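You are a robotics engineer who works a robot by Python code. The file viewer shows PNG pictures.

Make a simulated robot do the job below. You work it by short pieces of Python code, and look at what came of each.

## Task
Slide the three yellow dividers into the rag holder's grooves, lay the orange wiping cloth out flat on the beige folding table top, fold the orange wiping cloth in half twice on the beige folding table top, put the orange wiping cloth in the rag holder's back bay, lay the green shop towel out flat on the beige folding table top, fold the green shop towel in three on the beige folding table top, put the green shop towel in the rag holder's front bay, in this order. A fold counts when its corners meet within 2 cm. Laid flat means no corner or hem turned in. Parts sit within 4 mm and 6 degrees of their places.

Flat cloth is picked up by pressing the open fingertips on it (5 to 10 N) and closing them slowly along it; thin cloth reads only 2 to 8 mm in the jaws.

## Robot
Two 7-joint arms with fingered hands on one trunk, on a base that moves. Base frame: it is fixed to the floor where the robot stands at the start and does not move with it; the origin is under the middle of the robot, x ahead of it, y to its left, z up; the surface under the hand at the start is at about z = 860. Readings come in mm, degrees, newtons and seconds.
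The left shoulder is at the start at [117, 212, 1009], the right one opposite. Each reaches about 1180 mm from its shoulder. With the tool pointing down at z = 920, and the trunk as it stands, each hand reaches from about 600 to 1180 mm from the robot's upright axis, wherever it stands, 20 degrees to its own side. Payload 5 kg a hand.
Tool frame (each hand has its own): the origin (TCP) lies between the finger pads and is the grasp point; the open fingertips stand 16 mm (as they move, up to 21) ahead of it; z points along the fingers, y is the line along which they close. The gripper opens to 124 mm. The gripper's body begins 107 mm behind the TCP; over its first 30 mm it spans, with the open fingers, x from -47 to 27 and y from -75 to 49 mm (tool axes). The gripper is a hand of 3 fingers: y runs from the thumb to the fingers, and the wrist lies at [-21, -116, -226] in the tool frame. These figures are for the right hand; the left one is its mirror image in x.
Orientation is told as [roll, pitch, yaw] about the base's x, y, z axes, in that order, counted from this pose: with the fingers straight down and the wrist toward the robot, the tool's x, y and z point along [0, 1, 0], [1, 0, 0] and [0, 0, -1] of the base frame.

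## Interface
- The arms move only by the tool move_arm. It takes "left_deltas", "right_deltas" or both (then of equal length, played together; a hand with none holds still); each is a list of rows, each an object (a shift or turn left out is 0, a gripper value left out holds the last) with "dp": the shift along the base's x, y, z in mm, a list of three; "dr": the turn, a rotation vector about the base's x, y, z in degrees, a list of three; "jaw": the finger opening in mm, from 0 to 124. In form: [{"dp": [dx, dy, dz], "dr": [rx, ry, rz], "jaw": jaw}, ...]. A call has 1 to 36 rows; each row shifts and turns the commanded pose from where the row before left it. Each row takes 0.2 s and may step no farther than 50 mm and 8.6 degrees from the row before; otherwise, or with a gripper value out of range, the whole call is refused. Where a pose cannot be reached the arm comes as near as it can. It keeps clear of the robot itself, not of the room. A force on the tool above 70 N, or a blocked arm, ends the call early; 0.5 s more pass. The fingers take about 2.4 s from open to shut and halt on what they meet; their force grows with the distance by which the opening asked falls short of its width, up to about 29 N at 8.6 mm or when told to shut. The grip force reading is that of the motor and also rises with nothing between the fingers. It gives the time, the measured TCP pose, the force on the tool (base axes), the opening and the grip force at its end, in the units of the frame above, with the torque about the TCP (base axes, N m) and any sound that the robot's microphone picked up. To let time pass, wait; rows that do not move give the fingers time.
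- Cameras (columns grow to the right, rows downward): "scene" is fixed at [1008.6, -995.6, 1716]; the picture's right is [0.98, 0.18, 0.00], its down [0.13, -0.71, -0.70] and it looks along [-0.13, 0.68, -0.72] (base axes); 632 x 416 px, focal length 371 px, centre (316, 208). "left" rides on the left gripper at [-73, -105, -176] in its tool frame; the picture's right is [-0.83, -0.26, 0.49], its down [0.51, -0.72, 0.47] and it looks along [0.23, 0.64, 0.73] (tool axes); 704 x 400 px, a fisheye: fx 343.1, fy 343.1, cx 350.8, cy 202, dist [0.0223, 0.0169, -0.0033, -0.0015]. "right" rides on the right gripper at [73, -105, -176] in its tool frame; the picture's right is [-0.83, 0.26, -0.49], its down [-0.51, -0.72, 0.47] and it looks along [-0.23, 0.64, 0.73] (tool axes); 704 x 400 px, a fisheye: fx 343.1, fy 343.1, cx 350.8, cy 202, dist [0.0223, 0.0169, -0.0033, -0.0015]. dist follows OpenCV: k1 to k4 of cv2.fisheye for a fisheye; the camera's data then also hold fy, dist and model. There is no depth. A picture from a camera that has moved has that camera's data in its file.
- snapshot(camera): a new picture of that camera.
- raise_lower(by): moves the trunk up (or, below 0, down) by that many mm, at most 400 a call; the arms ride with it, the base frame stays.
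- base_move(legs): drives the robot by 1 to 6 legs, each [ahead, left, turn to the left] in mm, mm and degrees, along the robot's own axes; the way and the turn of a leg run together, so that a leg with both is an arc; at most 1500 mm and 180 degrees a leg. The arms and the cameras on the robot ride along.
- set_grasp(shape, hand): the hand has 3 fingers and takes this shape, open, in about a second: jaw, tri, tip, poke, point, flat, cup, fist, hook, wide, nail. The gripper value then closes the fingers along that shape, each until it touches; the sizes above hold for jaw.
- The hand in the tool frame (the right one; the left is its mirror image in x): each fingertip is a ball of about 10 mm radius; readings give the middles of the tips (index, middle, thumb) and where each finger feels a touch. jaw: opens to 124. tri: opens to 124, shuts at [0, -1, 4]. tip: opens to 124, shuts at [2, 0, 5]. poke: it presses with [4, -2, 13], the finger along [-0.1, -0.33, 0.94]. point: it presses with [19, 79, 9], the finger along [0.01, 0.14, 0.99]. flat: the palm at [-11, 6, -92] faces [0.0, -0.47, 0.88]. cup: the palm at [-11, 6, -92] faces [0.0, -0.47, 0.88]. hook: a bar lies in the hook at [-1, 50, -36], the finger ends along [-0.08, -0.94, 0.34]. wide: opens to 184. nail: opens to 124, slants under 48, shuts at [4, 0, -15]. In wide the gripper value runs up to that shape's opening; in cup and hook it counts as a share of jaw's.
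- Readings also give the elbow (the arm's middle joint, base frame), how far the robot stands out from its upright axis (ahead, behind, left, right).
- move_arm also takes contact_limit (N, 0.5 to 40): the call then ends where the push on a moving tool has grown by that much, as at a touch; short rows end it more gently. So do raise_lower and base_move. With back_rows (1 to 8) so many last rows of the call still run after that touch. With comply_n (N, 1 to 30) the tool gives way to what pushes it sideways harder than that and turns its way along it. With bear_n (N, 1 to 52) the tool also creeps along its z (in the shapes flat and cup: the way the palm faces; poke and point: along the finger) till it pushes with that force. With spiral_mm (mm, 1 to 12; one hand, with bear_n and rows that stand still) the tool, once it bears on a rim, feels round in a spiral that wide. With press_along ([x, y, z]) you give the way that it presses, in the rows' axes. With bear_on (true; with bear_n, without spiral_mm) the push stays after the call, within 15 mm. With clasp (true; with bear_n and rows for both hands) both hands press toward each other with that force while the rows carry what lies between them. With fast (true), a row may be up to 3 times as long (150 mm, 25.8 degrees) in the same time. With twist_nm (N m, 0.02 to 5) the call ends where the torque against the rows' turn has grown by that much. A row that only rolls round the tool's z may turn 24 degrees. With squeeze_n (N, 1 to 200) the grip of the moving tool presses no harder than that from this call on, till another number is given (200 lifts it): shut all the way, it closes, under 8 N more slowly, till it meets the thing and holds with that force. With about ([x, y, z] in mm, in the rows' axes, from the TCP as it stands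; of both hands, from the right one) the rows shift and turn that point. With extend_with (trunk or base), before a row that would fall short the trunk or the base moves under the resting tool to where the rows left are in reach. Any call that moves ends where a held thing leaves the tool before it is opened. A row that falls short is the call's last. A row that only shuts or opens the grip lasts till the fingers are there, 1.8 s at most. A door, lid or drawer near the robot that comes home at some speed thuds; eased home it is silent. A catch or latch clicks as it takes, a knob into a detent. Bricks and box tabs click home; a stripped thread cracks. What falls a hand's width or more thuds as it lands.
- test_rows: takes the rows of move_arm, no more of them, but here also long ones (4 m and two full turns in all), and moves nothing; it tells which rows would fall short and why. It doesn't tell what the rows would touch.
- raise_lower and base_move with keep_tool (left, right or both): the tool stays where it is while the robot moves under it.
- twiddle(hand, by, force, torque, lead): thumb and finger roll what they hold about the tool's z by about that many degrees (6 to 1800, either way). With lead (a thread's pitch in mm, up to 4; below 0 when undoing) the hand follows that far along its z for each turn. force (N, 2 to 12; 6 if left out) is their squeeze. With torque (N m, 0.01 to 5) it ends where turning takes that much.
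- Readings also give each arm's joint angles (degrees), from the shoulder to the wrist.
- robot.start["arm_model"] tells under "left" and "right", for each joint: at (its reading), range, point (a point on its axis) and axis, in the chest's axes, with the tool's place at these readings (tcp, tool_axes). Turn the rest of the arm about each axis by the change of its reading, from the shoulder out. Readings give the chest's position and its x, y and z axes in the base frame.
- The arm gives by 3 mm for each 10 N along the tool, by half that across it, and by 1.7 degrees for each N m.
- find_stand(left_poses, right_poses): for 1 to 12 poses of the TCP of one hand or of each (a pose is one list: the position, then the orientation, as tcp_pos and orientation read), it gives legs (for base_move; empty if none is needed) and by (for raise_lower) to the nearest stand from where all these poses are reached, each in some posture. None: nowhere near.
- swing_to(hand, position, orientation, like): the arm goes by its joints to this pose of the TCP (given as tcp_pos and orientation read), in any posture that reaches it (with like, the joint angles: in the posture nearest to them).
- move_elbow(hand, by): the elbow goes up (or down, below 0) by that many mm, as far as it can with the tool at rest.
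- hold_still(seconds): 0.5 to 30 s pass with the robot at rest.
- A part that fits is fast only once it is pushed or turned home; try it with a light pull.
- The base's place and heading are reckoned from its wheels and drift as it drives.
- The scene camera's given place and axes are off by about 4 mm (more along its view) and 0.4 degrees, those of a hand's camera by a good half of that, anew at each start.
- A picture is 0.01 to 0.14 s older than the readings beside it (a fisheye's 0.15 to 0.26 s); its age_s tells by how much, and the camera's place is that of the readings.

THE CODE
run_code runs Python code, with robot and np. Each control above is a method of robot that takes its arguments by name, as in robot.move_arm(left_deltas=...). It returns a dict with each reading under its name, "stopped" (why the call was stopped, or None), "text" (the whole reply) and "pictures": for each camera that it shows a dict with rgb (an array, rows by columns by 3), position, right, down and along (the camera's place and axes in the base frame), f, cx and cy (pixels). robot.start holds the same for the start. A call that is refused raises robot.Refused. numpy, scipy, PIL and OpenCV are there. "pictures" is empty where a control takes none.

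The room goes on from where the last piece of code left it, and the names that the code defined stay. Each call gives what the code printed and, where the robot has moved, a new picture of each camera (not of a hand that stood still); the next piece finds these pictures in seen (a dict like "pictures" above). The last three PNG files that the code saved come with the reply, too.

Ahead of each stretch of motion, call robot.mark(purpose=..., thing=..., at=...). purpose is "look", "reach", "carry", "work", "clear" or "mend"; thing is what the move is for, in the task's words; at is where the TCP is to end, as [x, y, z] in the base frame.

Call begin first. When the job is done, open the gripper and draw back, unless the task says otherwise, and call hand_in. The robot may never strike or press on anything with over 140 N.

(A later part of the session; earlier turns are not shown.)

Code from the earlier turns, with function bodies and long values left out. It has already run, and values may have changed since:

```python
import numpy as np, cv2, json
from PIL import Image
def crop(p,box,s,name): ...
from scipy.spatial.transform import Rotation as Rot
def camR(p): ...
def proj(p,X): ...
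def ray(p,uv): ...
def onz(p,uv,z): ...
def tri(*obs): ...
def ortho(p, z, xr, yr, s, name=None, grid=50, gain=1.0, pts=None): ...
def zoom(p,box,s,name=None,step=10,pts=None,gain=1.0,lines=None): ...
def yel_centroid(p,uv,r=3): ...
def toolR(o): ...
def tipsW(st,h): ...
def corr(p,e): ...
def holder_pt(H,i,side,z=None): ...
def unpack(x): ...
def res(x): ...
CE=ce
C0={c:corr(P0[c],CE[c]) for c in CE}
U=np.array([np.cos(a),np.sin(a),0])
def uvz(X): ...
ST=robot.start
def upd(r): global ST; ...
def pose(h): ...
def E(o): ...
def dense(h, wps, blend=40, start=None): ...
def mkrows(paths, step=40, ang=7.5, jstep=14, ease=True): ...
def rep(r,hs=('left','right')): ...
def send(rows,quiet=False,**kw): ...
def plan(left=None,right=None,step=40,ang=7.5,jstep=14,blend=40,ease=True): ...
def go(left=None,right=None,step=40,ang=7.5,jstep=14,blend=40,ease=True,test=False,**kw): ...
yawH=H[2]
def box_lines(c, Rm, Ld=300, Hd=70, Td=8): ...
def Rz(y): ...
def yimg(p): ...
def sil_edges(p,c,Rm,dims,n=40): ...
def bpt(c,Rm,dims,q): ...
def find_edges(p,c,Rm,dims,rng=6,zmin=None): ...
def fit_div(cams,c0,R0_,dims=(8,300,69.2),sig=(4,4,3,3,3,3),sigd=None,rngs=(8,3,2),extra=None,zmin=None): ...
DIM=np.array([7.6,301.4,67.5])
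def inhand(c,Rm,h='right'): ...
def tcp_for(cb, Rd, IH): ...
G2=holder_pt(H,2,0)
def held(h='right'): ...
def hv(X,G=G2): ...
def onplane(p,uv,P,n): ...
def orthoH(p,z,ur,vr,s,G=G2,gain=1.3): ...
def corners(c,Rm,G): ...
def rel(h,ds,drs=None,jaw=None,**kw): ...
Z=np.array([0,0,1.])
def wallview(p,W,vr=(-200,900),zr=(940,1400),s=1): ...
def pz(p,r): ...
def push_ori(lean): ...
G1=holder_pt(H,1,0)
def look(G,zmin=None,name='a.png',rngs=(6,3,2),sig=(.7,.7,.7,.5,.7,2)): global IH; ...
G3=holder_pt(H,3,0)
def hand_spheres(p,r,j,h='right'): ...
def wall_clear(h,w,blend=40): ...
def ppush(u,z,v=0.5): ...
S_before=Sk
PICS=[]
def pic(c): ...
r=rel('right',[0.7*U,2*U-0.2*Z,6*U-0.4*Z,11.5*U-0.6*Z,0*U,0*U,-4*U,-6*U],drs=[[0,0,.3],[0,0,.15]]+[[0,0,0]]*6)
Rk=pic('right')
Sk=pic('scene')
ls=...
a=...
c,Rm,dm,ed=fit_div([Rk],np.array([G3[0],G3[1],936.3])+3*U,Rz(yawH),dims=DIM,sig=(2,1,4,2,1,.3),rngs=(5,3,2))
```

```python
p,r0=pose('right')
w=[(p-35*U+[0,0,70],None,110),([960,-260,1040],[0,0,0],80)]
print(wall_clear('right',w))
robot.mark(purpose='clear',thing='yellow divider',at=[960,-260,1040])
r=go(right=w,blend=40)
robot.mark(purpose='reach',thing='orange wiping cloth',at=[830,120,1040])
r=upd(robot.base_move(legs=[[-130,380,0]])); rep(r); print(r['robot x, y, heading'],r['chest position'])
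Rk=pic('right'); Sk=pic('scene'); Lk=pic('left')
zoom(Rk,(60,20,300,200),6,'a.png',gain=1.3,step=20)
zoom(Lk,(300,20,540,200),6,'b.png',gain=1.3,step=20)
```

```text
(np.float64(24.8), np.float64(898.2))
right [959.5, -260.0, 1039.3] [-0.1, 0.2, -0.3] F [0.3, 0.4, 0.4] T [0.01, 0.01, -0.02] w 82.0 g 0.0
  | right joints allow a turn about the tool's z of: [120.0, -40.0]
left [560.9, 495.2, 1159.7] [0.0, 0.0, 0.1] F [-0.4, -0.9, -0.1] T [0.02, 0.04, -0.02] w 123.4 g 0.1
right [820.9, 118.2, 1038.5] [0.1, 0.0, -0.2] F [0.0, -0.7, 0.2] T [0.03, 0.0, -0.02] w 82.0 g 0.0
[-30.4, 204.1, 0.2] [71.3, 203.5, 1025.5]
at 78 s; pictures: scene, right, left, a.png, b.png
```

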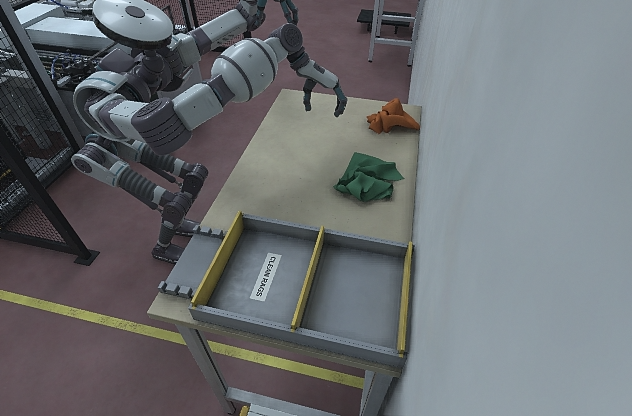

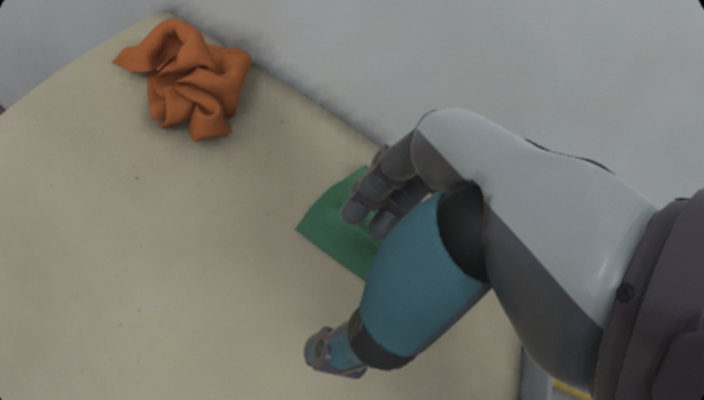

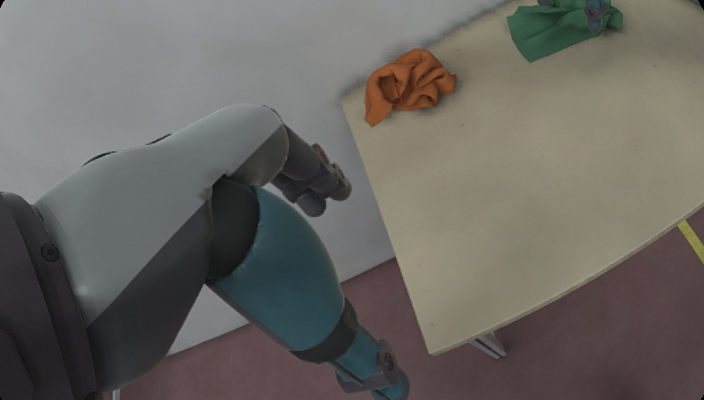

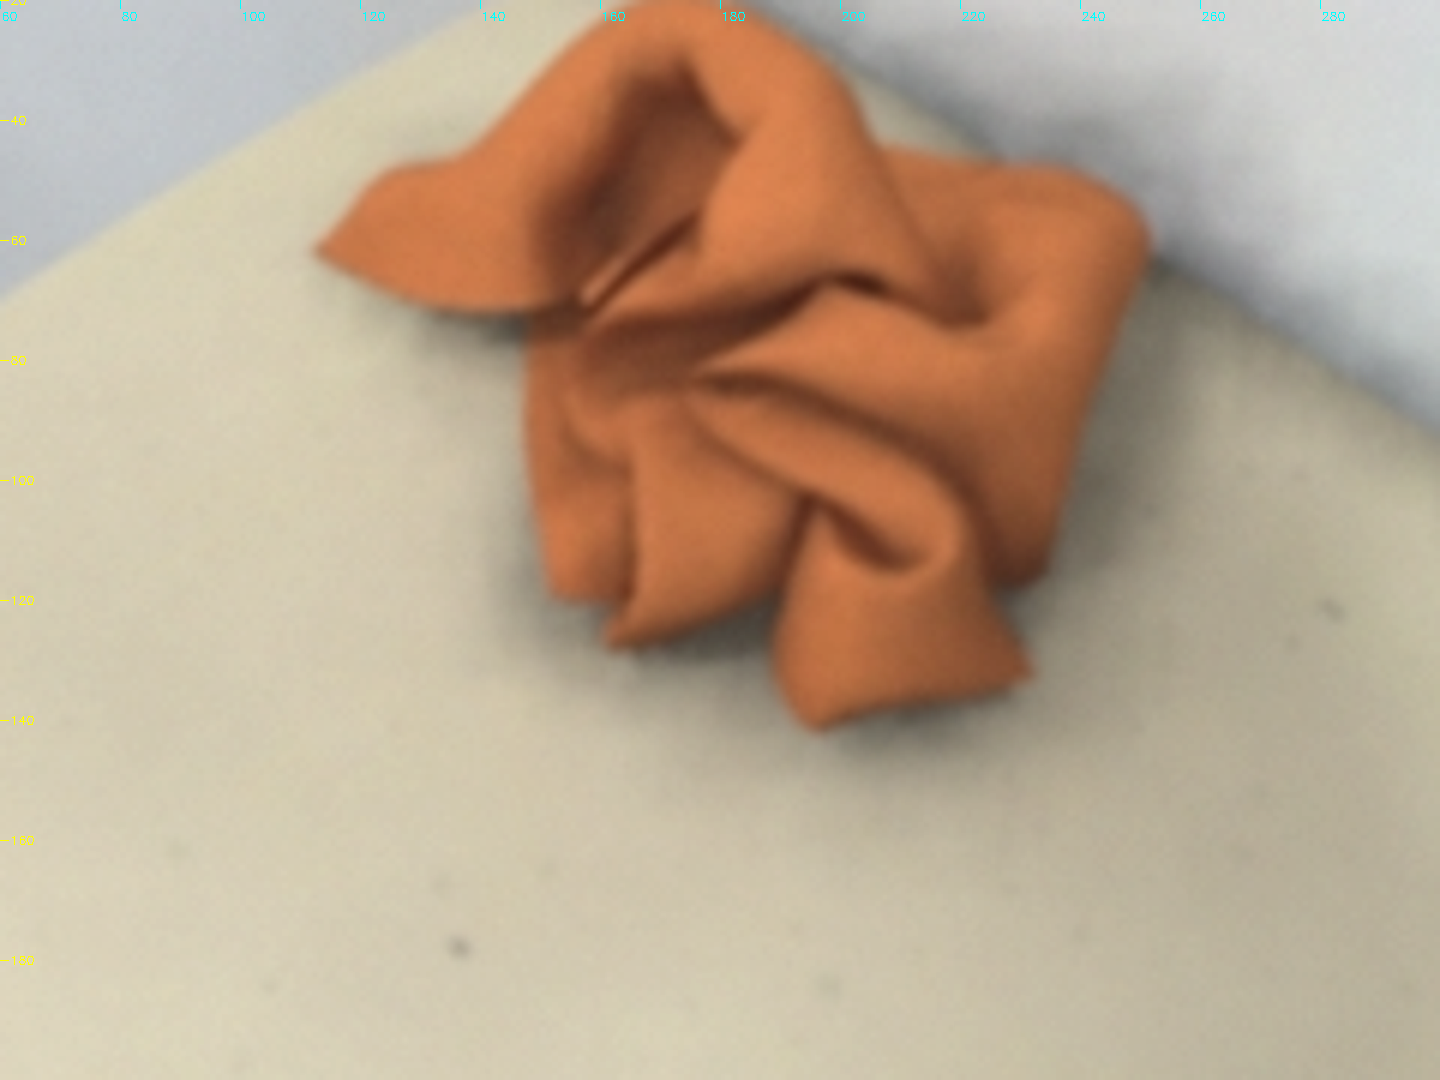

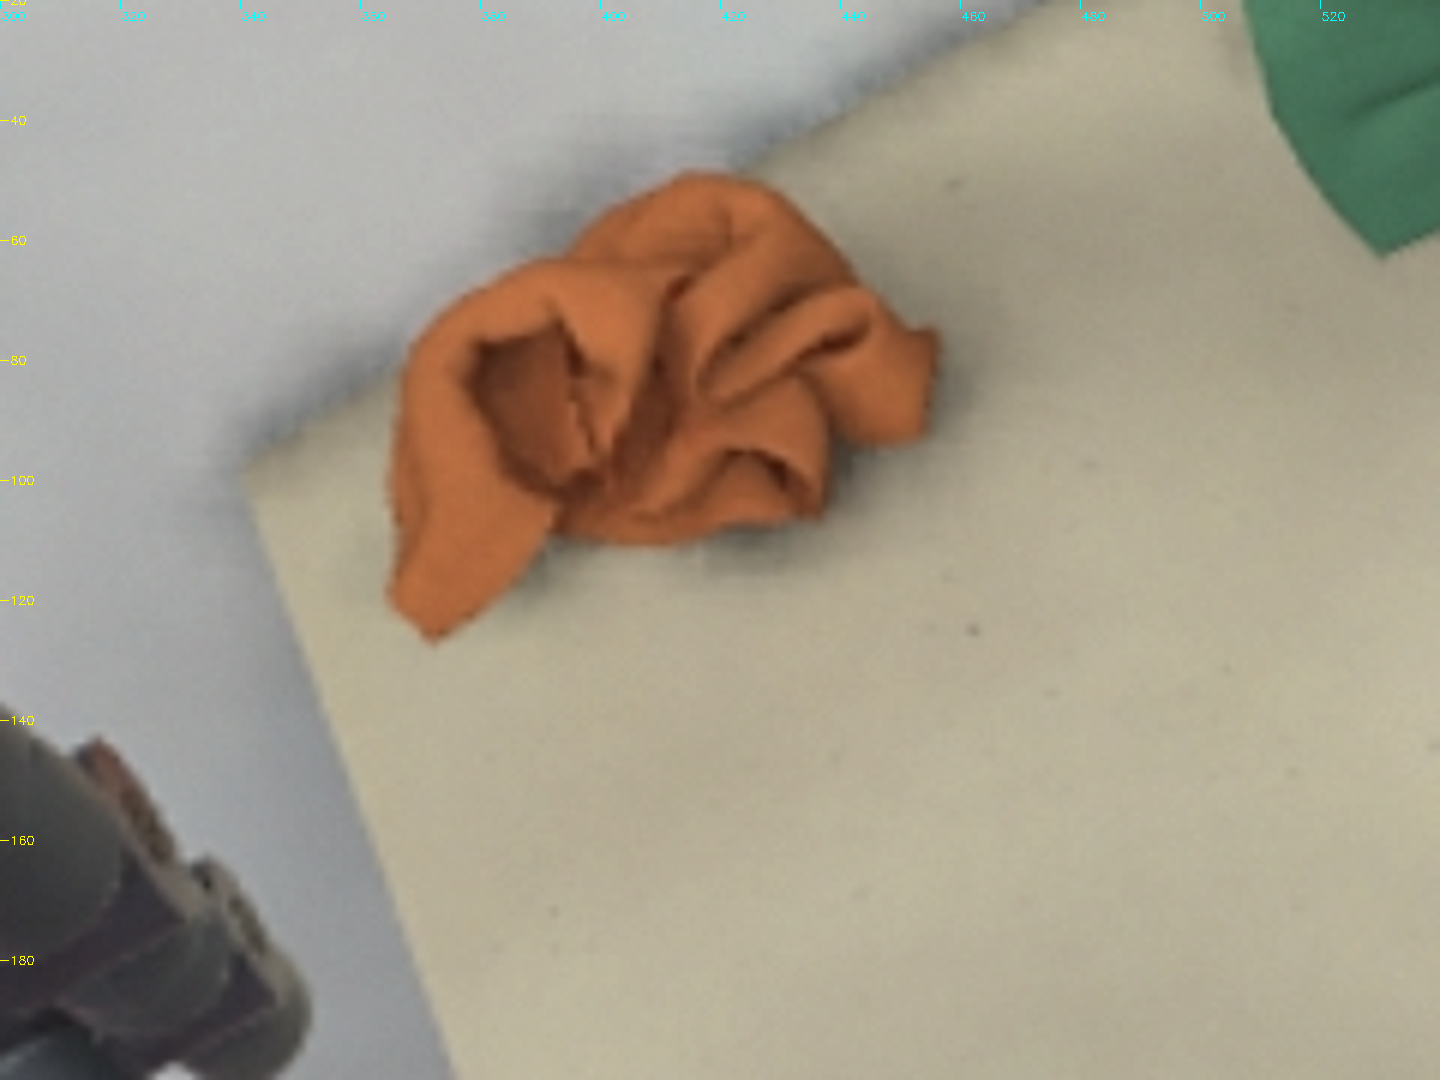

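```python
pts={'flap':((112.7,61.5),(372.3,127)),'flap2':((124,49),(364.3,119)),'nearflapL':((196,141),(453.5,92.5)),'nearflapR':((232,132.5),(456,75)),'midflap':((161,127.5),(437,106)),'speck1':((136.5,177.7),(462,125)),'speck2':((282,121.3),(459,50.5)),'gcorner':((296,229.5),(530.3,63)),'tablecorner':((163,11),(340.5,99)),'notch':((157,70),(397,99))}
for k,(a,b) in pts.items(): print(k,*tri((Rk,a),(Lk,b)),'| on table R',onz(Rk,a,862)[:2],'L',onz(Lk,b,862)[:2])
print(onz(Lk,(431,355),862), onz(C0['left'],(374,190),862), onz(C0['right'],(25.3,52.3),862),onz(C0['right'],(136,27),862))
print(proj(Sk,tipsW(ST,'right')))
zoom(Sk,(290,70,430,150),10,'a.png',pts=proj(Sk,tipsW(ST,'right')),gain=1.3)
Image.fromarray(np.hstack([ortho(p,880,(930,1230),(220,560),2.2,gain=1.3) for p in (Rk,Lk)])).save('b.png')
```

```text
flap [1021.48  477.58  861.19] [0.6, 0.4] | on table R [1021.89  477.72] L [1019.19  477.16]
flap2 [1053.17  484.08  864.1 ] [0.6, 0.4] | on table R [1054.02  485.04] L [1057.21  484.67]
nearflapL [980.36 296.61 860.74] [0.4, 0.2] | on table R [979.94 296.51] L [978.36 296.83]
nearflapR [1023.61  266.    860.74] [0.4, 0.2] | on table R [1023.1   265.98] L [1021.43  266.33]
midflap [965.34 342.25 866.56] [0.6, 0.4] | on table R [969.43 344.77] L [969.26 341.24]
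speck1 [893.49 325.69 858.84] [0.1, 0.1] | on table R [892.04 324.56] L [890.46 326.29]
speck2 [1092.24  218.04  861.22] [0.4, 0.2] | on table R [1092.15  218.19] L [1090.34  218.36]
gcorner [944.12 129.61 857.44] [0.4, 0.2] | on table R [941.67 130.63] L [938.96 132.24]
tablecorner [1185.8   515.74  856.7 ] [0.1, 0.1] | on table R [1179.24  511.12] L [1177.29  514.64]
notch [1029.4   401.48  883.82] [0.7, 0.5] | on table R [1051.31  416.24] L [1055.54  400.17]
[554.14 540.74 862.  ] [896.51 318.41 862.  ] [898.02 318.58 862.  ] [1094.48  210.46  862.  ]
[[337.01 108.94]
 [336.01 112.5 ]
 [307.78 106.94]]
at 78 s; pictures: a.png, b.png
```

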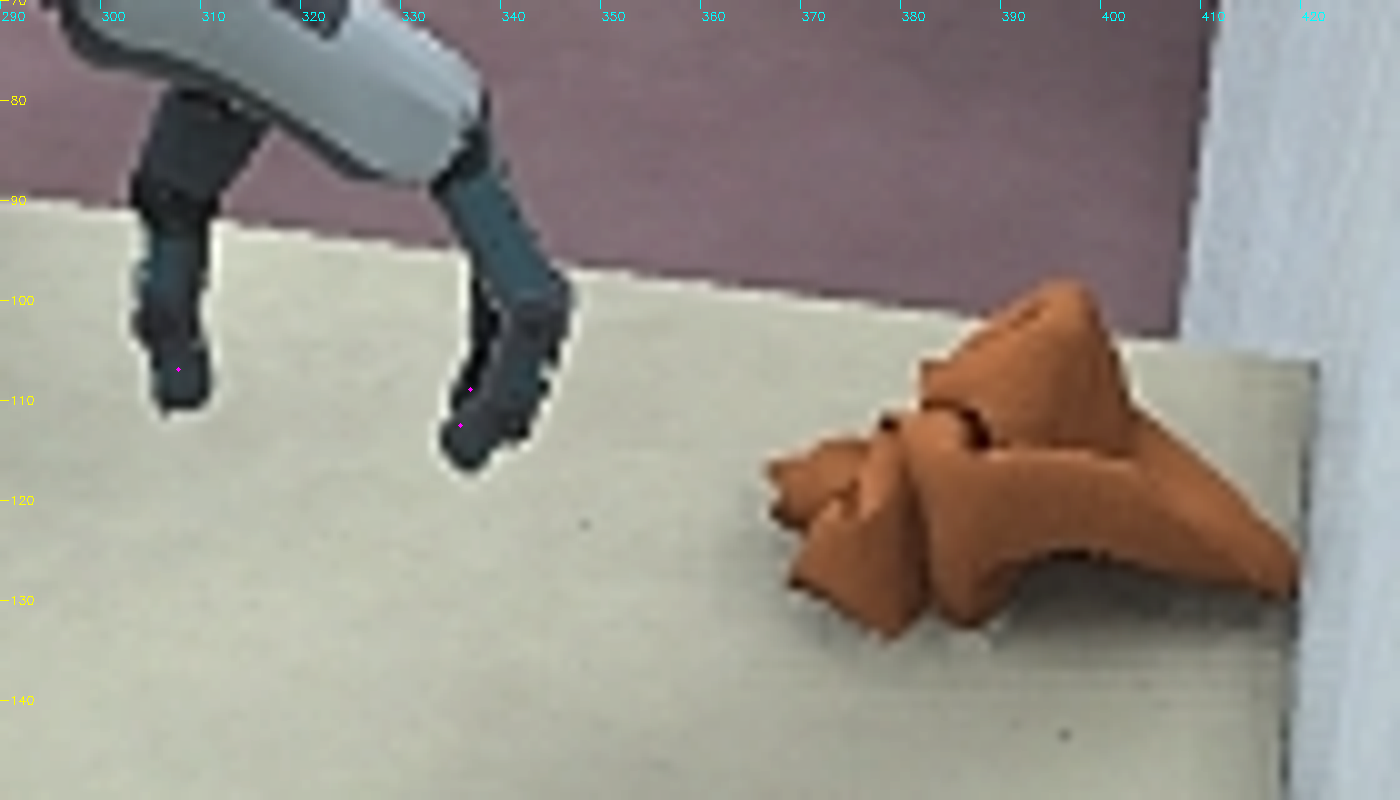

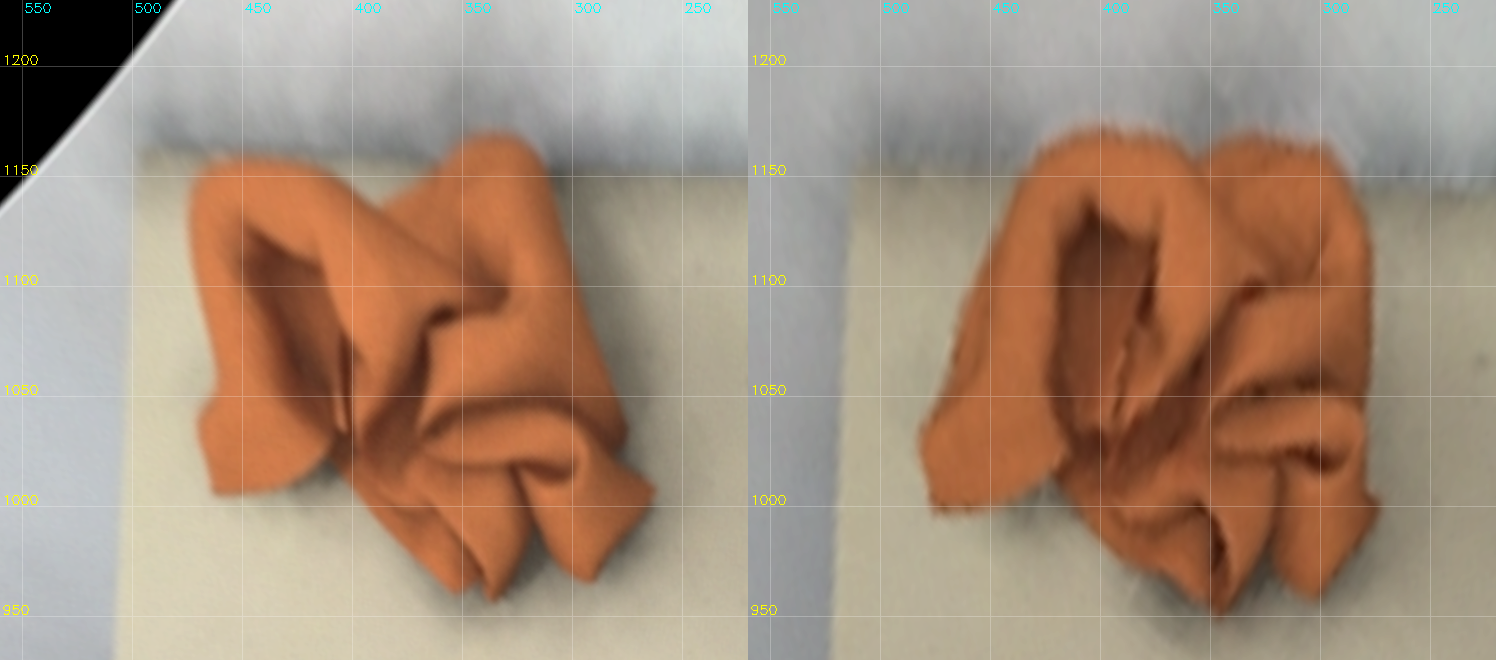

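```python
OFF=np.array([-4,6.5,0.])
def pic(c):
    r=robot.snapshot(camera=c); p=corr(r['pictures'][c],CE[c]); p['cam']=c
    if c=='scene': p['position']=p['position']+OFF
    PICS.append(p); return p
def ori(yaw,pitch=-2,roll=0): return Rot.from_euler('z',yaw,degrees=True)*Rot.from_euler('y',pitch,degrees=True)*Rot.from_euler('x',roll,degrees=True)
def dirv(yaw): return np.array([np.cos(np.radians(yaw)),np.sin(np.radians(yaw)),0])
cor=np.array([1021.3,477.5,0]); g=cor+21*dirv(-41)
w=[(g+[-60,0,1000],ori(-41),50),(g+[0,0,935],None,40)]
go(left=w,test=True)
robot.mark(purpose='reach',thing='orange wiping cloth',at=[float(g[0]),float(g[1]),877])
r=go(left=w,blend=70)
print(r['left_joint angles'],r['left_elbow'],r['left_fingertips'])
Lk=pic('left'); Rk=pic('right')
zoom(Lk,(250,60,600,380),4,'a.png',gain=1.3,step=20)
zoom(Rk,(40,0,280,160),6,'b.png',gain=1.3,step=20)
```

```text
15 rows
every row is in reach
left fingertips at the last pose, as now bent (base frame): [[1084.0, 410.0, 934.0], [1101.0, 429.0, 933.0], [982.0, 511.0, 931.0]]
left [1035.9, 462.8, 937.1] [-0.1, -2.2, -41.0] F [0.1, -0.1, 0.1] T [0.04, 0.03, 0.0] w 40.1 g 0.0
  | left joints allow a turn about the tool's z of: [10.0, -120.0]
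[129.8, 24.4, -58.2, 37.1, 84.7, -75.2, -32.2] [532.6, 587.5, 1033.3] [[-8.7, 28.4, 4.1], [14.9, 28.6, 4.5], [-1.7, -31.8, 3.4]]
at 81 s; pictures: scene, left, a.png, b.png
```

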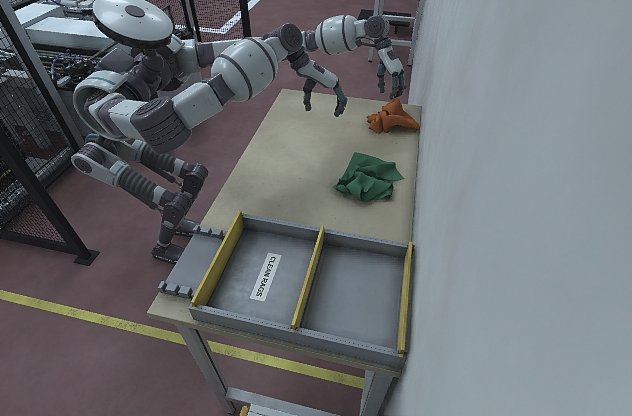

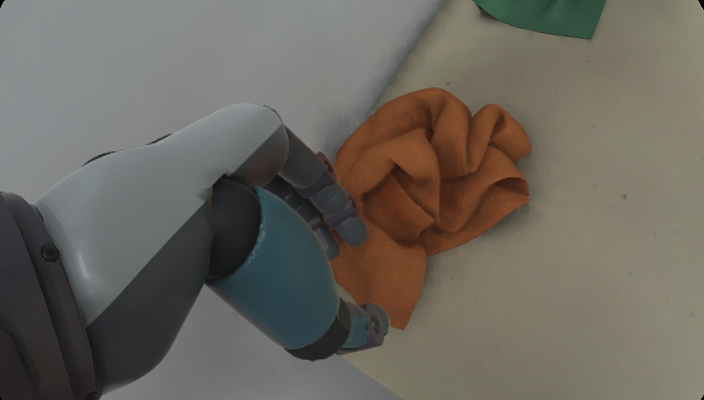

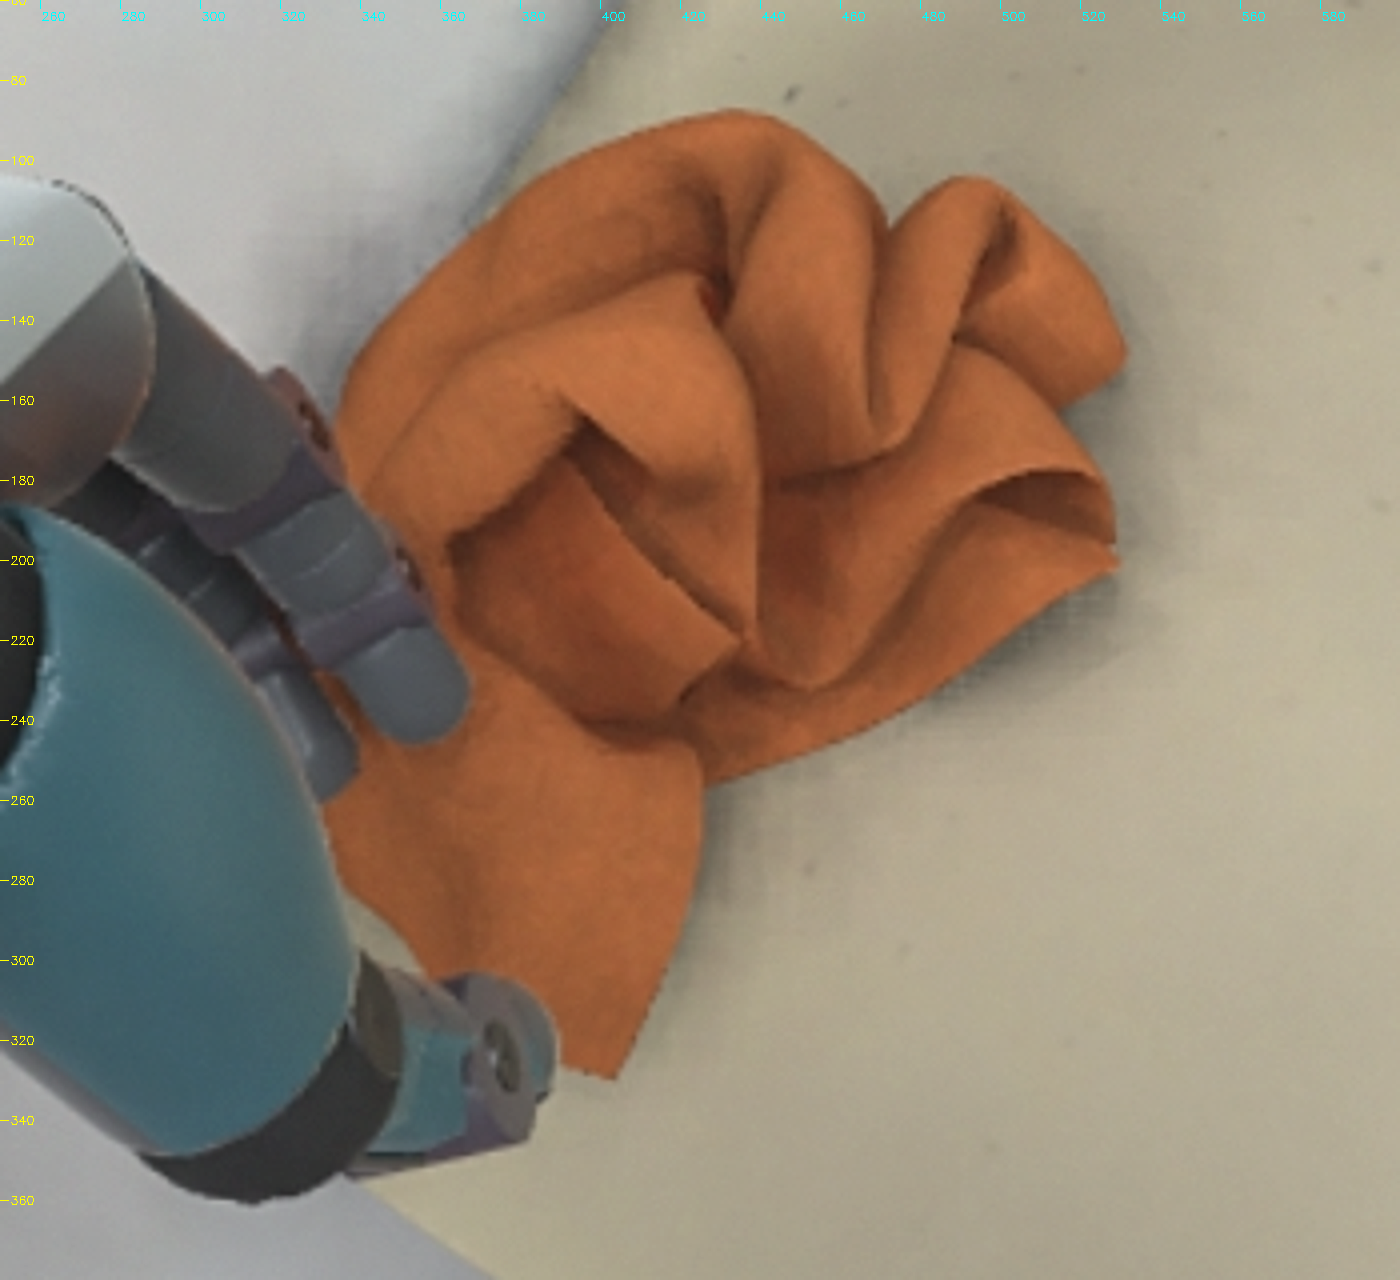

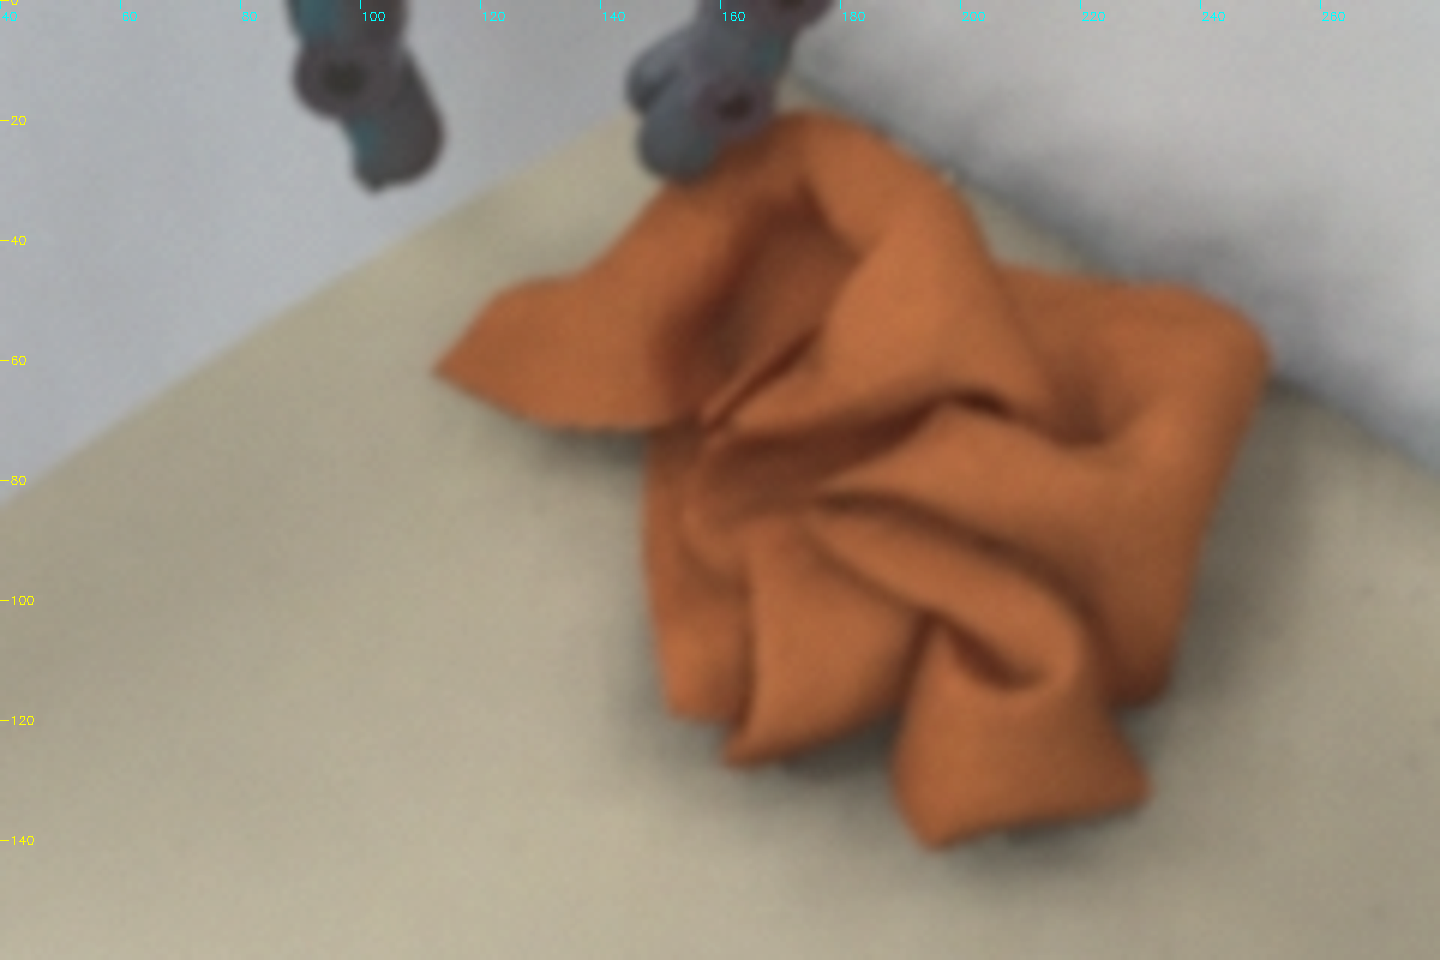

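```python
cx,e=tri((Lk,(404,329.5)),(Rk,(112,61.5))); print(cx,e,onz(Lk,(404,329.5),862))
cor=onz(Lk,(404,329.5),862)*[1,1,0]; g=cor+21*dirv(-41)
r=go(left=[(g+[0,0,888],None,40)],step=20)
r=rel('left',[-3*Z]*7,contact_limit=4)
print(r.get('left_touch'))
r=rel('left',[0*Z]*9,jaw=[40,35,30,25,20,15,10,5,0],bear_n=6)
print(r['left_fingertips'],r.get('left_touch'))
Lk=pic('left'); Rk=pic('right')
zoom(Lk,(250,120,550,380),4,'a.png',gain=1.4,step=20)
zoom(Rk,(40,0,280,160),6,'b.png',gain=1.3,step=20)
```

```text
[1020.94  479.97  861.73] [0.6, 0.3] [1021.31  479.78  862.  ]
left [1038.6, 467.5, 886.6] [0.0, -2.2, -41.0] F [0.3, 0.6, 0.5] T [-0.02, 0.02, 0.01] w 40.0 g 0.1
  | left joints allow a turn about the tool's z of: [10.0, -120.0]
STOPPED: stopped in row 5 (left hand): the force on the tool changed by as much as was asked; the commanded pose now lies on the row's line, as far along as the tool got
left [1037.0, 467.0, 877.7] [0.0, -2.2, -41.0] F [-0.1, -0.3, 0.8] T [-0.05, 0.0, 0.0] w 40.2 g 0.0
  | left joints allow a turn about the tool's z of: [10.0, -120.0] / stopped in row 5 (left hand): the force on the tool changed by as much as was asked; the commanded pose now lies on the row's line, as far along as the tool got
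None
left [1038.7, 468.3, 873.4] [-0.1, -2.4, -40.9] F [1.3, 1.5, 7.7] T [-0.08, 0.04, 0.04] w 3.5 g 28.8
  | left joints allow a turn about the tool's z of: [10.0, -120.0]
[[-10.6, 7.8, 4.0], [15.5, 5.4, -0.1], [-1.1, -2.1, -0.1]] None
at 88 s; pictures: scene, left, a.png, b.png
```

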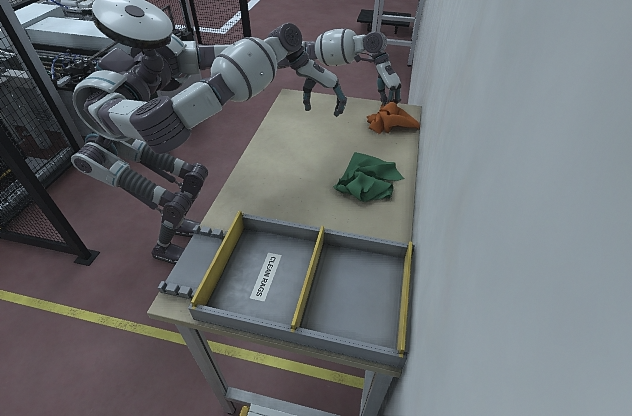

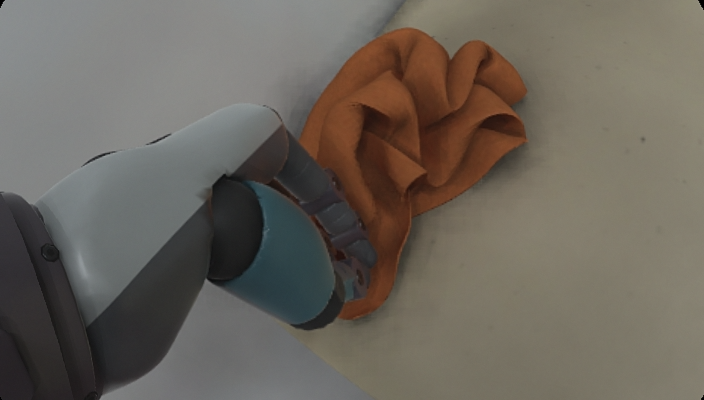

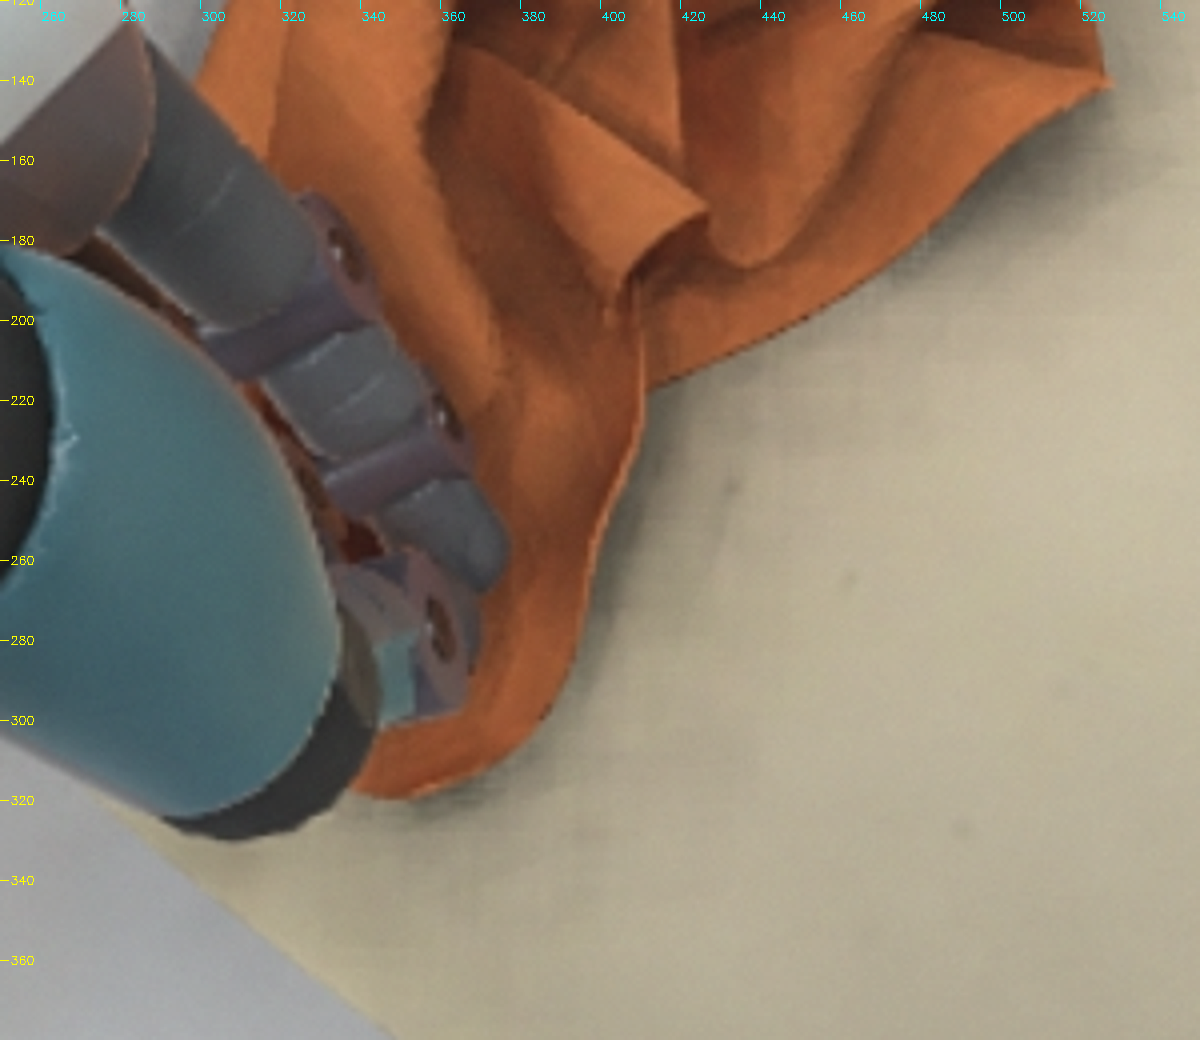

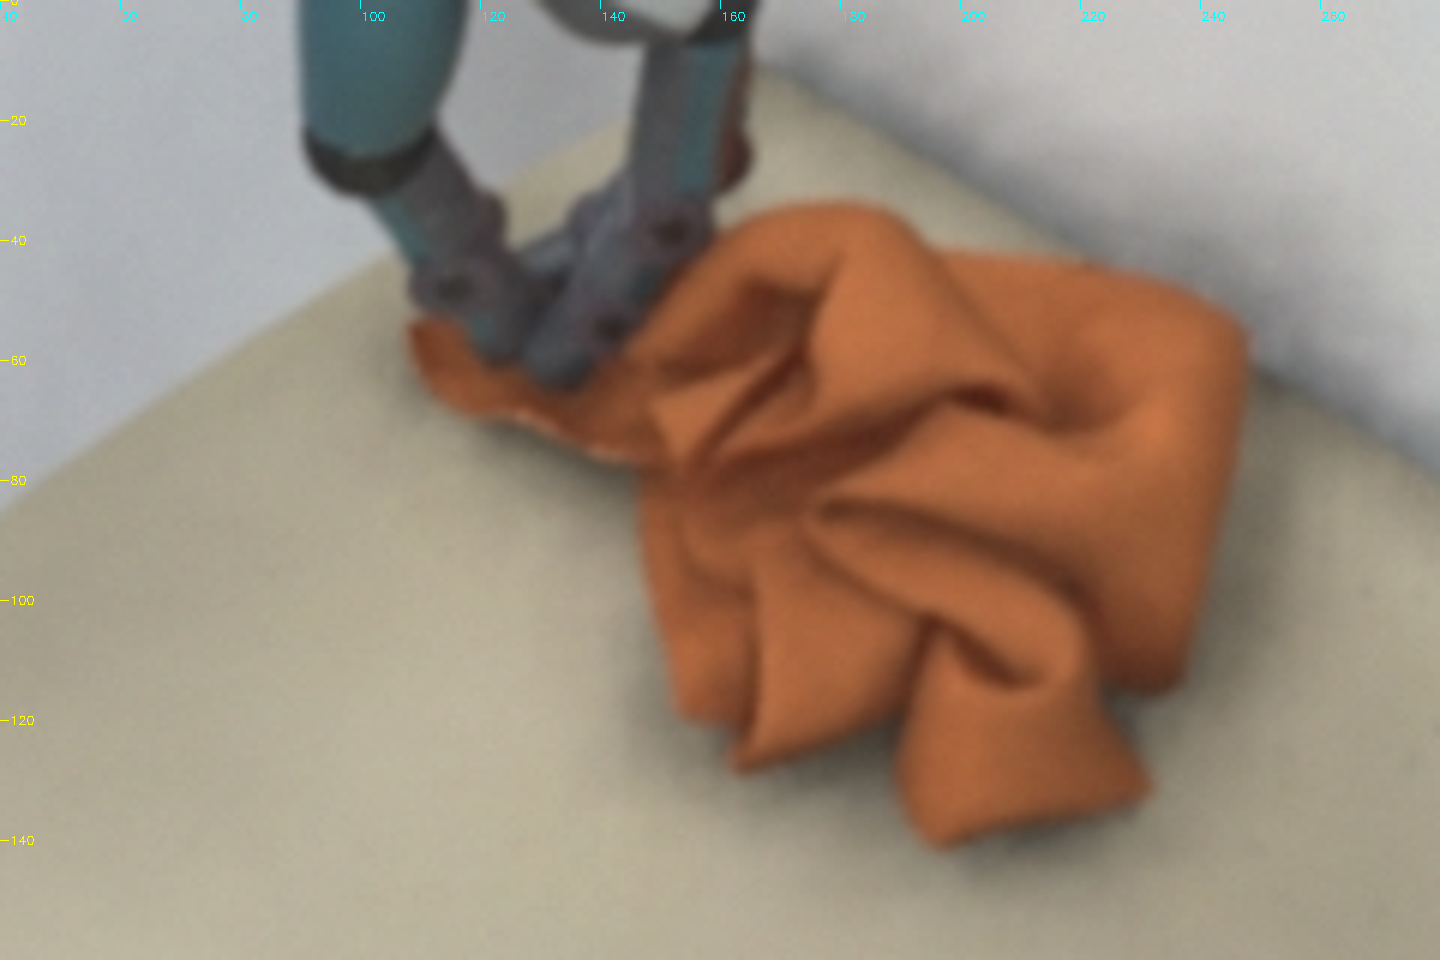

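```python
robot.mark(purpose='work',thing='orange wiping cloth',at=[1025,465,925])
r=rel('left',[6*Z,10*Z,14*Z-[4,0,0],14*Z-[6,0,0],8*Z-[4,0,0]])
print(r['left_fingertips'],r.get('left_touch'))
Lk=pic('left'); Rk=pic('right')
zoom(Lk,(250,120,550,380),4,'a.png',gain=1.4,step=20)
zoom(Rk,(40,0,280,160),6,'b.png',gain=1.3,step=20)
```

```text
left [1023.9, 467.6, 921.8] [0.2, -2.3, -41.0] F [-0.4, 0.8, 0.1] T [0.02, -0.02, 0.01] w 0.0 g 28.9
  | left joints allow a turn about the tool's z of: [20.0, -130.0]
[[-6.9, 10.0, 4.1], [15.0, 2.4, 0.1], [2.0, -2.6, -0.2]] None
at 90 s; pictures: scene, left, a.png, b.png
```

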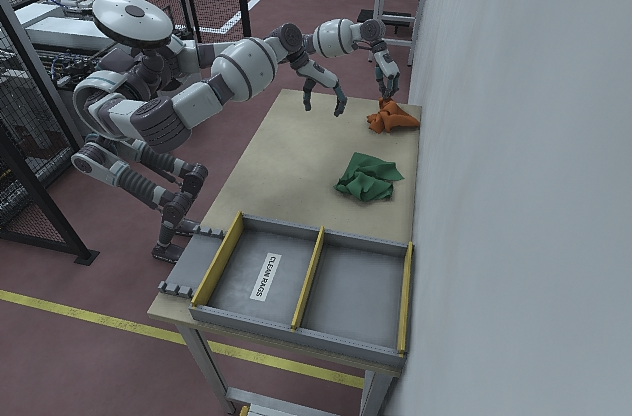

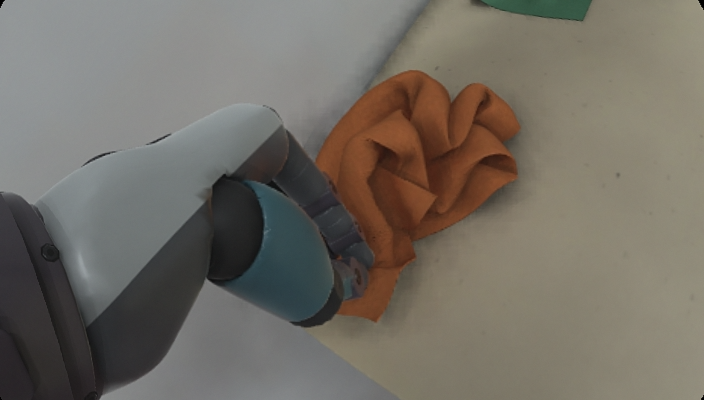

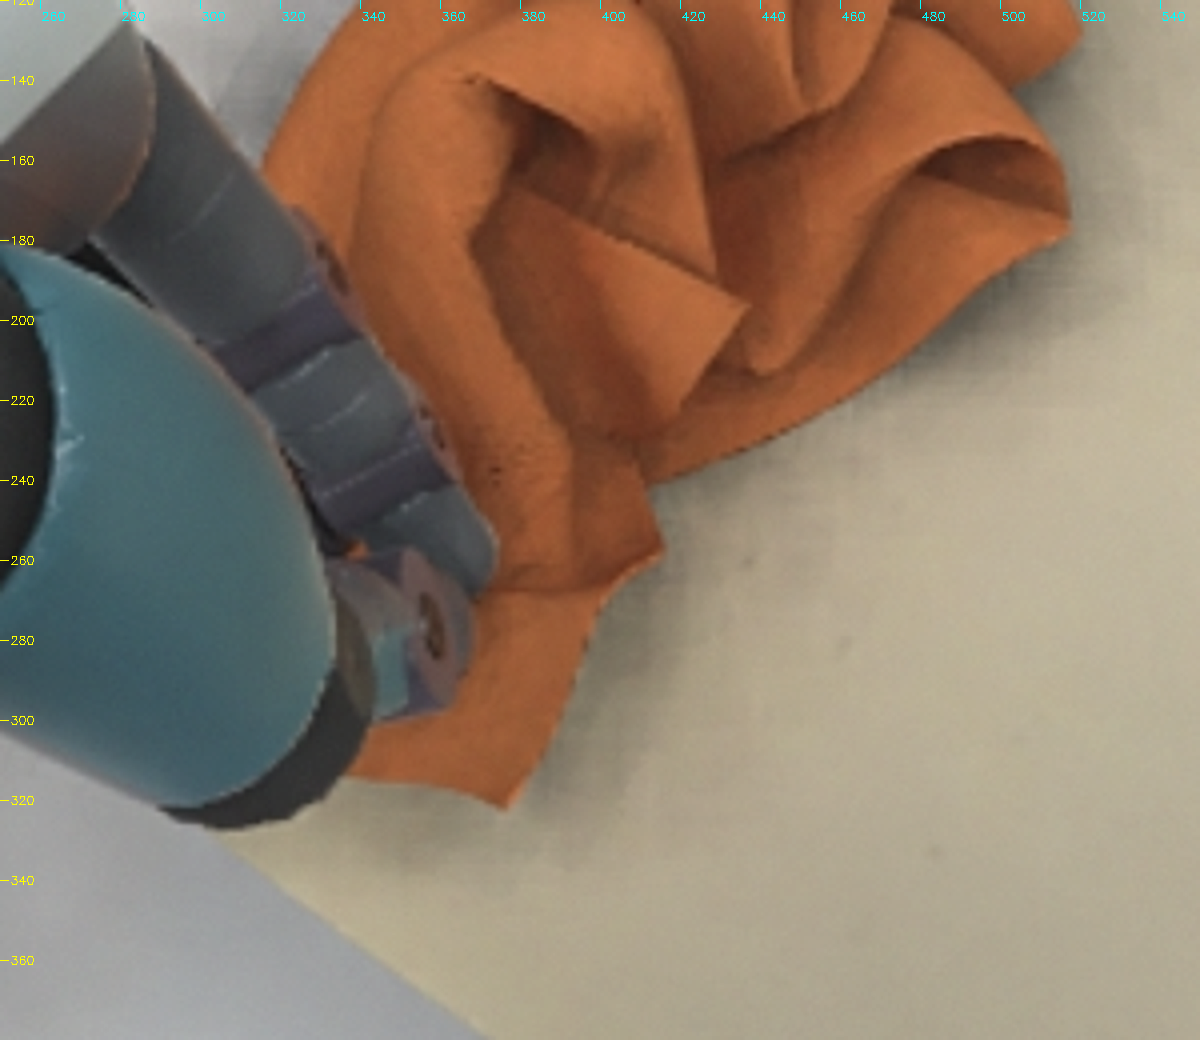

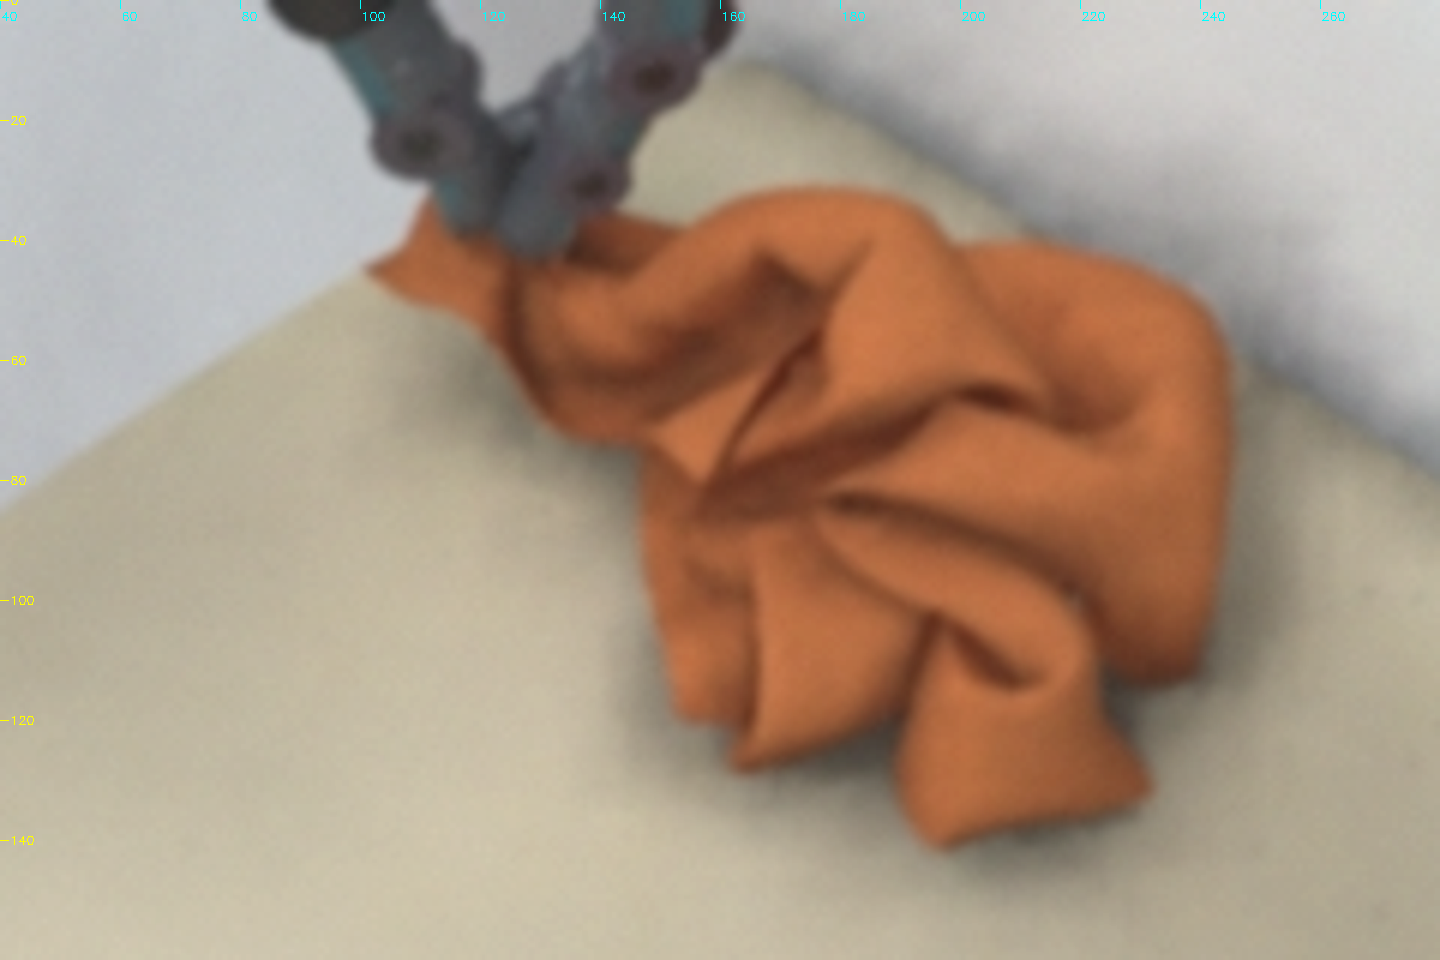

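```python
w=[([990,440,1130],ori(-35,-15),0),([830,370,1320],ori(-25,-35),0)]
go(left=w,test=True,blend=120)
robot.mark(purpose='work',thing='orange wiping cloth',at=[830,370,1320])
r=go(left=w,blend=120,step=30)
Lk=pic('left'); Rk=pic('right'); Sk=pic('scene')
zoom(Sk,(270,0,400,150),8,'a.png',gain=1.3)
```

```text
14 rows
every row is in reach
left fingertips at the last pose, as now bent (base frame): [[838.0, 360.0, 1322.0], [840.0, 382.0, 1321.0], [830.0, 372.0, 1319.0]]
STOPPED: stopped in row 5 (left hand): the held thing left the tool; the commanded pose is now the measured one
left [1017.5, 459.6, 985.0] [0.1, -6.1, -38.9] F [-0.3, 0.5, -0.8] T [-0.02, 0.03, -0.02] w 0.0 g 29.2
  | left joints allow a turn about the tool's z of: [20.0, -130.0] / stopped in row 5 (left hand): the held thing left the tool; the commanded pose is now the measured one
at 91 s; pictures: scene, left, a.png
```

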